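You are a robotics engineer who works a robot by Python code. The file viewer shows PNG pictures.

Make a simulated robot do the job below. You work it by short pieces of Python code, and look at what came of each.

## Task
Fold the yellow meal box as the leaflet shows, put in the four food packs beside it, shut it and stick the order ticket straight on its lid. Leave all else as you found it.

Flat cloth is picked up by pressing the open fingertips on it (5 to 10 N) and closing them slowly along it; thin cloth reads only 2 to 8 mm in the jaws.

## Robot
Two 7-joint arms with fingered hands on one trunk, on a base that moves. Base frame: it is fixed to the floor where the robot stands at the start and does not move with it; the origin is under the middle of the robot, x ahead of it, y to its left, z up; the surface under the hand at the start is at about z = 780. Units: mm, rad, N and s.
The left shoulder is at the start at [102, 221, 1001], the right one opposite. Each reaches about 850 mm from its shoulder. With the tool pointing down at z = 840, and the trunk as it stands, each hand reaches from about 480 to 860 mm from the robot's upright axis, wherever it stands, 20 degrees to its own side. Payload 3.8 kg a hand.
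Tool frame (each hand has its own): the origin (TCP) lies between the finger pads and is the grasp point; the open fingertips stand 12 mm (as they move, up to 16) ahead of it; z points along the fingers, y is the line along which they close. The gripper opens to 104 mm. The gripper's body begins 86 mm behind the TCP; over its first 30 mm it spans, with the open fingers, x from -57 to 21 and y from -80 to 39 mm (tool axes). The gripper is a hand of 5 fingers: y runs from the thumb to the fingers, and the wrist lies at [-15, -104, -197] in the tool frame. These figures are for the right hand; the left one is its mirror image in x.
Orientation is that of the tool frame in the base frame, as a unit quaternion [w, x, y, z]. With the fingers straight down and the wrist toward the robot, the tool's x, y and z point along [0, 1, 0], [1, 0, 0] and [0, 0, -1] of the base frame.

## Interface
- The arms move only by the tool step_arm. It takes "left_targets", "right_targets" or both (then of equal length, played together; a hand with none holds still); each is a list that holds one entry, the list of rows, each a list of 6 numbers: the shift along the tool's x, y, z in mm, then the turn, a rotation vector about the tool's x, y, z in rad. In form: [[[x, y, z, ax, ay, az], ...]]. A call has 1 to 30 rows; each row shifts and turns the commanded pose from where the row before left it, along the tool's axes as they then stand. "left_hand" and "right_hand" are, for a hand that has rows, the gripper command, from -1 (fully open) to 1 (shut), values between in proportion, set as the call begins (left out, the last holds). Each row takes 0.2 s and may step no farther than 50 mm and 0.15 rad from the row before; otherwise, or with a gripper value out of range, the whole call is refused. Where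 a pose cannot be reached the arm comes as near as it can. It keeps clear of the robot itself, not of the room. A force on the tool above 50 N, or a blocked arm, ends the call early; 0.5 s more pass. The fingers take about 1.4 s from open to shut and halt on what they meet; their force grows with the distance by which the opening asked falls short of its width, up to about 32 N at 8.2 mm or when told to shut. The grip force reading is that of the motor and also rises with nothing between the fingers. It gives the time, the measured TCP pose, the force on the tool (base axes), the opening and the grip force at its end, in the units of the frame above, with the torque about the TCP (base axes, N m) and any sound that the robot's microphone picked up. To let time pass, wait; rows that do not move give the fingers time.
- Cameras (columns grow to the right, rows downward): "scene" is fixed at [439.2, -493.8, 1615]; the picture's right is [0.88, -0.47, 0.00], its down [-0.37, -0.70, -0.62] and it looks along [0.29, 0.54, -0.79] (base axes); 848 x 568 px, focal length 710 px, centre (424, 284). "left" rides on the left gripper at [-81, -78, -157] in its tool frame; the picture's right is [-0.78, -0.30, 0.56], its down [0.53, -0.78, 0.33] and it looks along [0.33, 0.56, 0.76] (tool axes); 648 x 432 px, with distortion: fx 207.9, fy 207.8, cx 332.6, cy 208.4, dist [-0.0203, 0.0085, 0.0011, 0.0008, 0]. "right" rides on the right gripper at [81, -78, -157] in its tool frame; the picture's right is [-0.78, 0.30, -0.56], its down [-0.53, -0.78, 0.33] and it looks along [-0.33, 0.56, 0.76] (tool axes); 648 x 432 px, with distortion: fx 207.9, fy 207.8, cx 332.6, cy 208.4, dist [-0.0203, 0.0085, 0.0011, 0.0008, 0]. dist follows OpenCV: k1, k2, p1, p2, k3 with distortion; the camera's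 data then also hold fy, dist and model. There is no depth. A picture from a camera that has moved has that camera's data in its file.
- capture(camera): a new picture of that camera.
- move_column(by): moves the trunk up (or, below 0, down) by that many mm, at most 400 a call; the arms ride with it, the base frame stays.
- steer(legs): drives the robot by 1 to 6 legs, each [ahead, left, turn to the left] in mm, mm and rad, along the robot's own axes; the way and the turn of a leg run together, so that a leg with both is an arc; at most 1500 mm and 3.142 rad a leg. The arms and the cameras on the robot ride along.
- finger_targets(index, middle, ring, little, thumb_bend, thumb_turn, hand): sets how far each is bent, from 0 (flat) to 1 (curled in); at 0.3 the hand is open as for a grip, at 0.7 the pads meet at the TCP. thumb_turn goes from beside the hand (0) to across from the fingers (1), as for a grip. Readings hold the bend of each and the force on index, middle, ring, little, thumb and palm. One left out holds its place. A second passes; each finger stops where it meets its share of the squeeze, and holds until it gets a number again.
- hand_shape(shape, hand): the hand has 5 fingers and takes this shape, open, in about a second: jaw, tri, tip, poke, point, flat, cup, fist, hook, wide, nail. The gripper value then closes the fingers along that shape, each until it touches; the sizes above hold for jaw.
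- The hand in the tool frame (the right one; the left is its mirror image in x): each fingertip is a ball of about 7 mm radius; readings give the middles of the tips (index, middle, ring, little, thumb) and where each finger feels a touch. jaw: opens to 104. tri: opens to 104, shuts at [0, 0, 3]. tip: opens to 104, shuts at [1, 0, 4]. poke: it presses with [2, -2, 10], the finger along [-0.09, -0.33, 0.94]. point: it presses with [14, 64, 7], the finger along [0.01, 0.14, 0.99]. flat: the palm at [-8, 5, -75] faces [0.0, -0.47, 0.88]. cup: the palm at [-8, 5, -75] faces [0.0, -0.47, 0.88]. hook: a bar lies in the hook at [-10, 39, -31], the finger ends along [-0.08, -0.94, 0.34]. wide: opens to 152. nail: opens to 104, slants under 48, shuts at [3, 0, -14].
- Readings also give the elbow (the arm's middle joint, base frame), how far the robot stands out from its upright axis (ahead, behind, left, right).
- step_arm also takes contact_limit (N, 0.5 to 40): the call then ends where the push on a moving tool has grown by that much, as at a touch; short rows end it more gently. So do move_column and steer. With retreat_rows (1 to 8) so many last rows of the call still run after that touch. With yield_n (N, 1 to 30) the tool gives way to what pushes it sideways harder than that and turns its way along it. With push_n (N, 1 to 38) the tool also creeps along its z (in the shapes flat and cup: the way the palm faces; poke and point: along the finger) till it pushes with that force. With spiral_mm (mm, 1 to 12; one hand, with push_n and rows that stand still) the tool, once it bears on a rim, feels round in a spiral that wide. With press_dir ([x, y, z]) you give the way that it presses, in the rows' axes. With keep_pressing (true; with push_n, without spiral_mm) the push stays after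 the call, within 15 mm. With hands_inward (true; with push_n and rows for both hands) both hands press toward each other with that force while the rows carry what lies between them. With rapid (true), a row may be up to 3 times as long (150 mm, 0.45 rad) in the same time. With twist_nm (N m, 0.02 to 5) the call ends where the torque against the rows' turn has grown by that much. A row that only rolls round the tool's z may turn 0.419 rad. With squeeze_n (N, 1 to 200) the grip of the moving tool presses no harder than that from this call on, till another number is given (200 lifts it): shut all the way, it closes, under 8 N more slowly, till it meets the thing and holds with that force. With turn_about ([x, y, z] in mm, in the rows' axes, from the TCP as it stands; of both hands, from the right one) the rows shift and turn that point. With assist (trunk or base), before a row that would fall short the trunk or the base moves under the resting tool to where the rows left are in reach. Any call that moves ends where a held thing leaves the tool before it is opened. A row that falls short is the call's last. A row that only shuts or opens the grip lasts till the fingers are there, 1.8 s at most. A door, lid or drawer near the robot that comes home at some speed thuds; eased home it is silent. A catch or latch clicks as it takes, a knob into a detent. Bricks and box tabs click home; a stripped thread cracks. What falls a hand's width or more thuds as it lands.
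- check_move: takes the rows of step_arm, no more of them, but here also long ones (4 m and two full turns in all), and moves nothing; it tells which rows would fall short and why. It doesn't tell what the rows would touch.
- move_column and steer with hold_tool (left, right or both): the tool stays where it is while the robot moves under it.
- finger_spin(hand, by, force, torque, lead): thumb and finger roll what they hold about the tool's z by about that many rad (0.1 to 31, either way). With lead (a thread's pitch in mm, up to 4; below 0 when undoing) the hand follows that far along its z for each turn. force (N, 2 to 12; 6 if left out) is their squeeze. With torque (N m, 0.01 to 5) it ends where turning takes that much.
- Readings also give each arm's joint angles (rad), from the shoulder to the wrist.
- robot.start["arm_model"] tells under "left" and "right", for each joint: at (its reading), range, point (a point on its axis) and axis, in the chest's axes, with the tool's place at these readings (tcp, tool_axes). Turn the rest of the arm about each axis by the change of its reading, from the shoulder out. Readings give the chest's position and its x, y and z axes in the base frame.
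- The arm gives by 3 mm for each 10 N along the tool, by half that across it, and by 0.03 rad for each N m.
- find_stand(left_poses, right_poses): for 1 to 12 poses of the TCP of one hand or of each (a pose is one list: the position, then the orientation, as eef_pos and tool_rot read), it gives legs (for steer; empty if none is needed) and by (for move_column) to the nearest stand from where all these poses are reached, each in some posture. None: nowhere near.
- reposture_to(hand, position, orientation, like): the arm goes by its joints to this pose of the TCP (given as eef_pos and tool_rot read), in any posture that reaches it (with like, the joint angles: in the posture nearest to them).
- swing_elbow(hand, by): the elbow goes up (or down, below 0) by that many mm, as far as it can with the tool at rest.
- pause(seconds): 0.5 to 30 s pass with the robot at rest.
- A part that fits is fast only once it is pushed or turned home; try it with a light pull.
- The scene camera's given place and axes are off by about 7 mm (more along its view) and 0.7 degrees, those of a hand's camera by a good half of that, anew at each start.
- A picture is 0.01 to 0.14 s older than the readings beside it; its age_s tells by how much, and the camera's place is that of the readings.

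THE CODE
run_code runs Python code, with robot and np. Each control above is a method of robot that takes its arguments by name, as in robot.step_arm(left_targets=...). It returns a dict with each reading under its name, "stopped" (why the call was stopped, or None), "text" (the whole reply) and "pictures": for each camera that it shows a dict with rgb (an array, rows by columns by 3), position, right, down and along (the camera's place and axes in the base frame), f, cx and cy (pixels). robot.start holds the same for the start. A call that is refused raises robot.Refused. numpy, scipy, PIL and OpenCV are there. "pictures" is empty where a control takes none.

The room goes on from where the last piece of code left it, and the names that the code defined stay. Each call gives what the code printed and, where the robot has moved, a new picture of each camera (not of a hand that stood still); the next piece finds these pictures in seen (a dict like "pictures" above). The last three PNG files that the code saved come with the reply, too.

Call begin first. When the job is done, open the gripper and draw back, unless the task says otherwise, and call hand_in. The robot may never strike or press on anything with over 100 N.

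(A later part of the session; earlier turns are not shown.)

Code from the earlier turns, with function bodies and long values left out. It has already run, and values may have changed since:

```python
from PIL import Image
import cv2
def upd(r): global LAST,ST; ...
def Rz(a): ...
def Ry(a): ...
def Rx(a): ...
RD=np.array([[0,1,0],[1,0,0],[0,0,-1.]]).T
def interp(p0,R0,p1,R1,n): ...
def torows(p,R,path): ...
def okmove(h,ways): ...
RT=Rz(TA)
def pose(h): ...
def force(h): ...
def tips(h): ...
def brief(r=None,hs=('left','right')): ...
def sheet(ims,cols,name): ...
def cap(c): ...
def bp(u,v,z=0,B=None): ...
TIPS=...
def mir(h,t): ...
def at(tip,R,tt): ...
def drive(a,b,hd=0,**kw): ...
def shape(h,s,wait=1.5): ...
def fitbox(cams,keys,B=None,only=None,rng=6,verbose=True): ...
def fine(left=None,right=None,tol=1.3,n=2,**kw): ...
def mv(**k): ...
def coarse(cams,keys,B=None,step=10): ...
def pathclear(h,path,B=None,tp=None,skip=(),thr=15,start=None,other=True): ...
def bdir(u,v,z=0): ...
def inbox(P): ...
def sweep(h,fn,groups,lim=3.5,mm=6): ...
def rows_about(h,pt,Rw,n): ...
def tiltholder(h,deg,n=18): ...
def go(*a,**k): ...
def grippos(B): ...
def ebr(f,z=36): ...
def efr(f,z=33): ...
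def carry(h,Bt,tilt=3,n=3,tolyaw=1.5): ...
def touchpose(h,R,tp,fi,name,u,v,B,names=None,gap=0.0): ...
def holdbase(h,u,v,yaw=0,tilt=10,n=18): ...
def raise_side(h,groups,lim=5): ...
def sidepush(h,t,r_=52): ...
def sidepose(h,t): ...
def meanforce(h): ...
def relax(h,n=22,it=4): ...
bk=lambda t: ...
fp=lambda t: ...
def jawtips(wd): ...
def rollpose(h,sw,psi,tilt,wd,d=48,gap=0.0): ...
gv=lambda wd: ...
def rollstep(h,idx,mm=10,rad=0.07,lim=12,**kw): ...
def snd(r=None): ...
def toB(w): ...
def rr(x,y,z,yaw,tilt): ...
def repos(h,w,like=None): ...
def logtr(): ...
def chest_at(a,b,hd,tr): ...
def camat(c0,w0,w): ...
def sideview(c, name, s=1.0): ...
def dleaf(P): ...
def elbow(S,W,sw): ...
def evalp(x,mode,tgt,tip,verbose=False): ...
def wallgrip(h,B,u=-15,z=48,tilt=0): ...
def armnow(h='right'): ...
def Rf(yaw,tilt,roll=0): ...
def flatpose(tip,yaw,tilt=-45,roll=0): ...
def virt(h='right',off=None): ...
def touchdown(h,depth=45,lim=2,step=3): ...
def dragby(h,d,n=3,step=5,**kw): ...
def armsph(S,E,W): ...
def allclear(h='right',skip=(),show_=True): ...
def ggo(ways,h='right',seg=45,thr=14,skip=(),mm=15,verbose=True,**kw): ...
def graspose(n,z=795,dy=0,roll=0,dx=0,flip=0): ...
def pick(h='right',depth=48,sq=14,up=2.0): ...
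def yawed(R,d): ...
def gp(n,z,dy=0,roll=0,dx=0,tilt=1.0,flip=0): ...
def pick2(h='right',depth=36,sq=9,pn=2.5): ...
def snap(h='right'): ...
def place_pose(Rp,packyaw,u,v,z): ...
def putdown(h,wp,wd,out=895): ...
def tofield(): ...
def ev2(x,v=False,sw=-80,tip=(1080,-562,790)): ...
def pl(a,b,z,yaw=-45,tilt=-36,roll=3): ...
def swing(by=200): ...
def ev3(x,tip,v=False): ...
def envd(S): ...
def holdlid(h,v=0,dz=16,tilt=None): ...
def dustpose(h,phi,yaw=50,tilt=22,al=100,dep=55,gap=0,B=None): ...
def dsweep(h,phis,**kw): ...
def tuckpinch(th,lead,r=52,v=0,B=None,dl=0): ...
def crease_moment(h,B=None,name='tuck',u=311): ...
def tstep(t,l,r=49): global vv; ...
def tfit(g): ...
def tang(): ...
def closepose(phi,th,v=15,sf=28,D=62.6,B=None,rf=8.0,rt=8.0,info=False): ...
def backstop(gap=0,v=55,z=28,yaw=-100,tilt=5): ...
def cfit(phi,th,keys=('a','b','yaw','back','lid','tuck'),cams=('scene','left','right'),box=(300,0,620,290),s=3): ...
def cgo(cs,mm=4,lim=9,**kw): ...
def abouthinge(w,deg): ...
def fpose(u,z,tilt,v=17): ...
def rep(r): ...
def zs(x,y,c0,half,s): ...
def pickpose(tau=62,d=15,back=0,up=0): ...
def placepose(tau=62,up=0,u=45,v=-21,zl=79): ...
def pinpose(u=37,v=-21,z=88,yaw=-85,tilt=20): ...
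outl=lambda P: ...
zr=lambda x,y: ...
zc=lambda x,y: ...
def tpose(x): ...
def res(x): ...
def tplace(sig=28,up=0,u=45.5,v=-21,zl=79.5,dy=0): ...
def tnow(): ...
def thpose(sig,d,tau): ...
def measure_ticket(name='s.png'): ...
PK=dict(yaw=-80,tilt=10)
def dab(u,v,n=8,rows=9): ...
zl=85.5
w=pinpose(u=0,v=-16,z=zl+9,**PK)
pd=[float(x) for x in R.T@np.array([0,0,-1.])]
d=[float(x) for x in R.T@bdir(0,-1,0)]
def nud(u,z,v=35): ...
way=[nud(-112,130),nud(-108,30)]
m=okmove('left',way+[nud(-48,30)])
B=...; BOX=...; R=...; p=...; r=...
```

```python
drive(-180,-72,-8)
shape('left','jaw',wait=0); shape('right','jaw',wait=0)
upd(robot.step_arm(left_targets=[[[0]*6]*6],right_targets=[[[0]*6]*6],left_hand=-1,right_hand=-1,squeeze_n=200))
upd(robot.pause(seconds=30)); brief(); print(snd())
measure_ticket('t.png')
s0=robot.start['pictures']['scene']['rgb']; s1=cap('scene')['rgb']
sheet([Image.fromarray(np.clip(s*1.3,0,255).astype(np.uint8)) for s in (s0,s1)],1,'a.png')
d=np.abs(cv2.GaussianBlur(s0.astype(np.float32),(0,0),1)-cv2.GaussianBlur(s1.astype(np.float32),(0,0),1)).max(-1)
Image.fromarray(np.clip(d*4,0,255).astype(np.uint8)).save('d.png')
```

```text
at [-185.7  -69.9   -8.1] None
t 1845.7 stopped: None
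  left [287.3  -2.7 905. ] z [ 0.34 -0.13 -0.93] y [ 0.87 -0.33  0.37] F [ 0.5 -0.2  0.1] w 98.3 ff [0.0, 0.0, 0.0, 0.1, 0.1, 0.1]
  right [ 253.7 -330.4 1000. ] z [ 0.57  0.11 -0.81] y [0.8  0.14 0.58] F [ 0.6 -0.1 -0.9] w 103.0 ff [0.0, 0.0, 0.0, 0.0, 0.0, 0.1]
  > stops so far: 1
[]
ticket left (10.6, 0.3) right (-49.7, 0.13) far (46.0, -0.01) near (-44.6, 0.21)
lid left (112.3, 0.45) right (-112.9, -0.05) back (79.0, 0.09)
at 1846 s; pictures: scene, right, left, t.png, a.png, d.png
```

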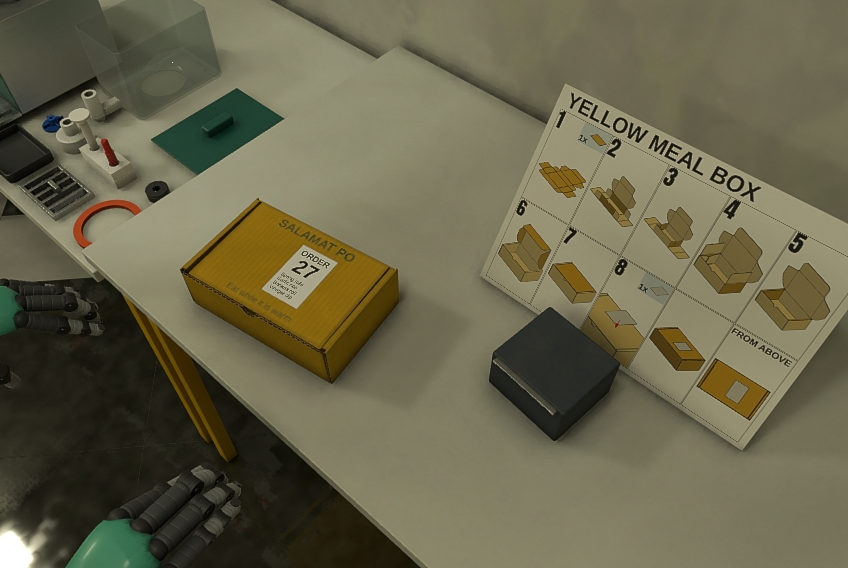

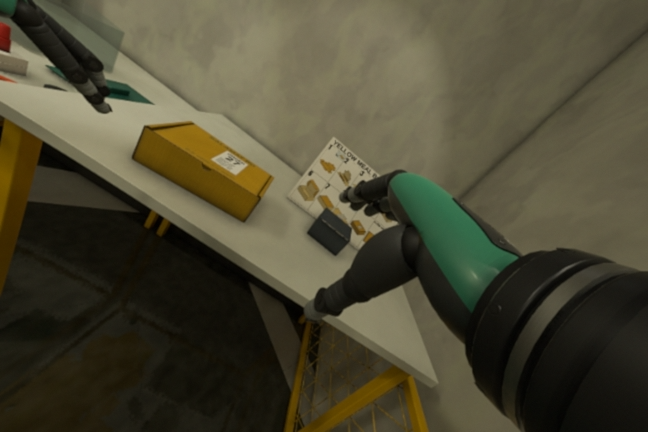

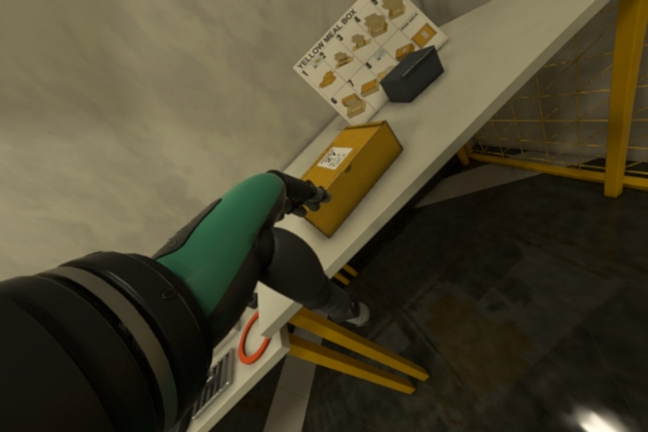

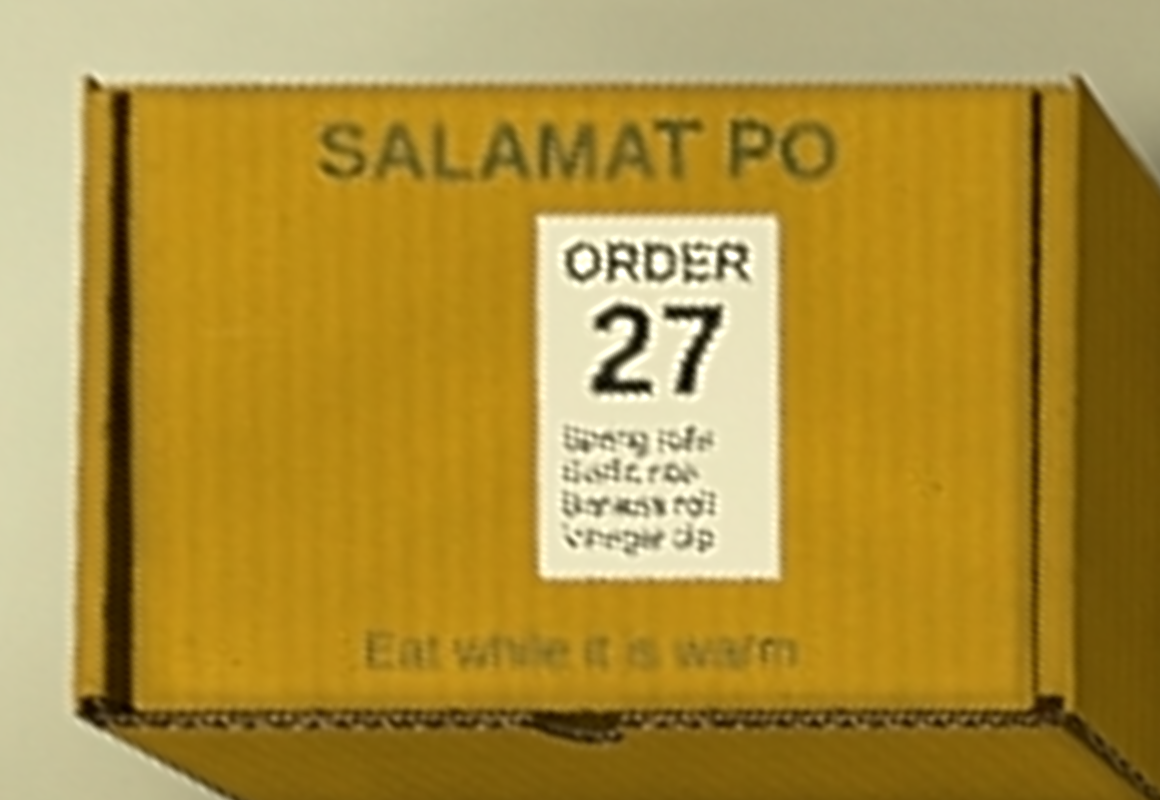

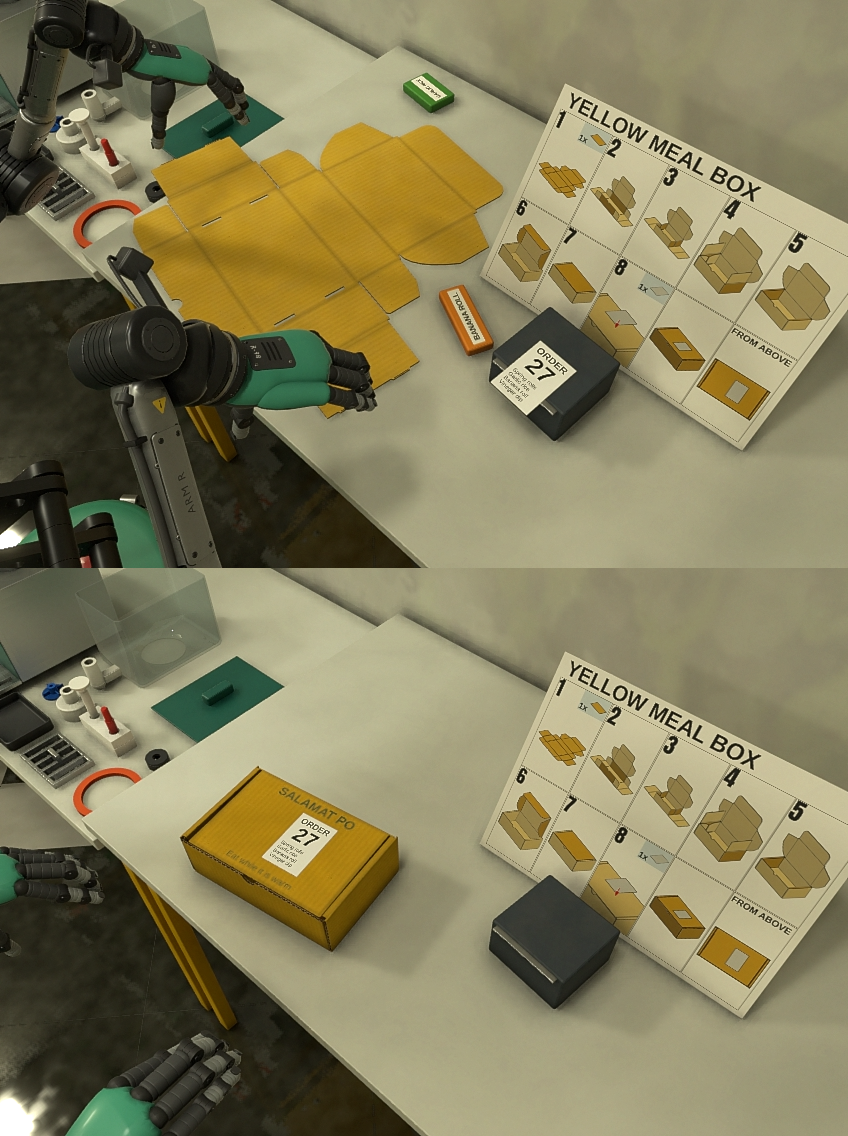

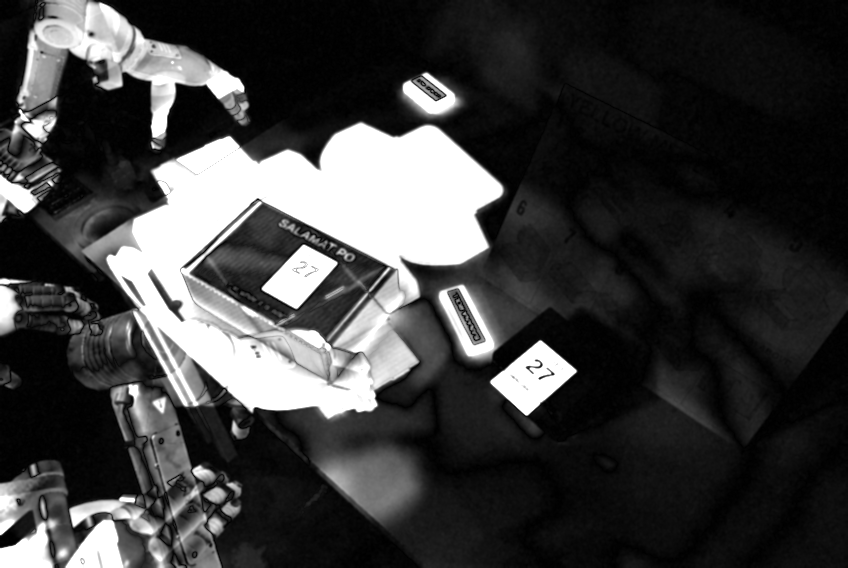

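Request:
hand_in()

```text
Handed in.
```

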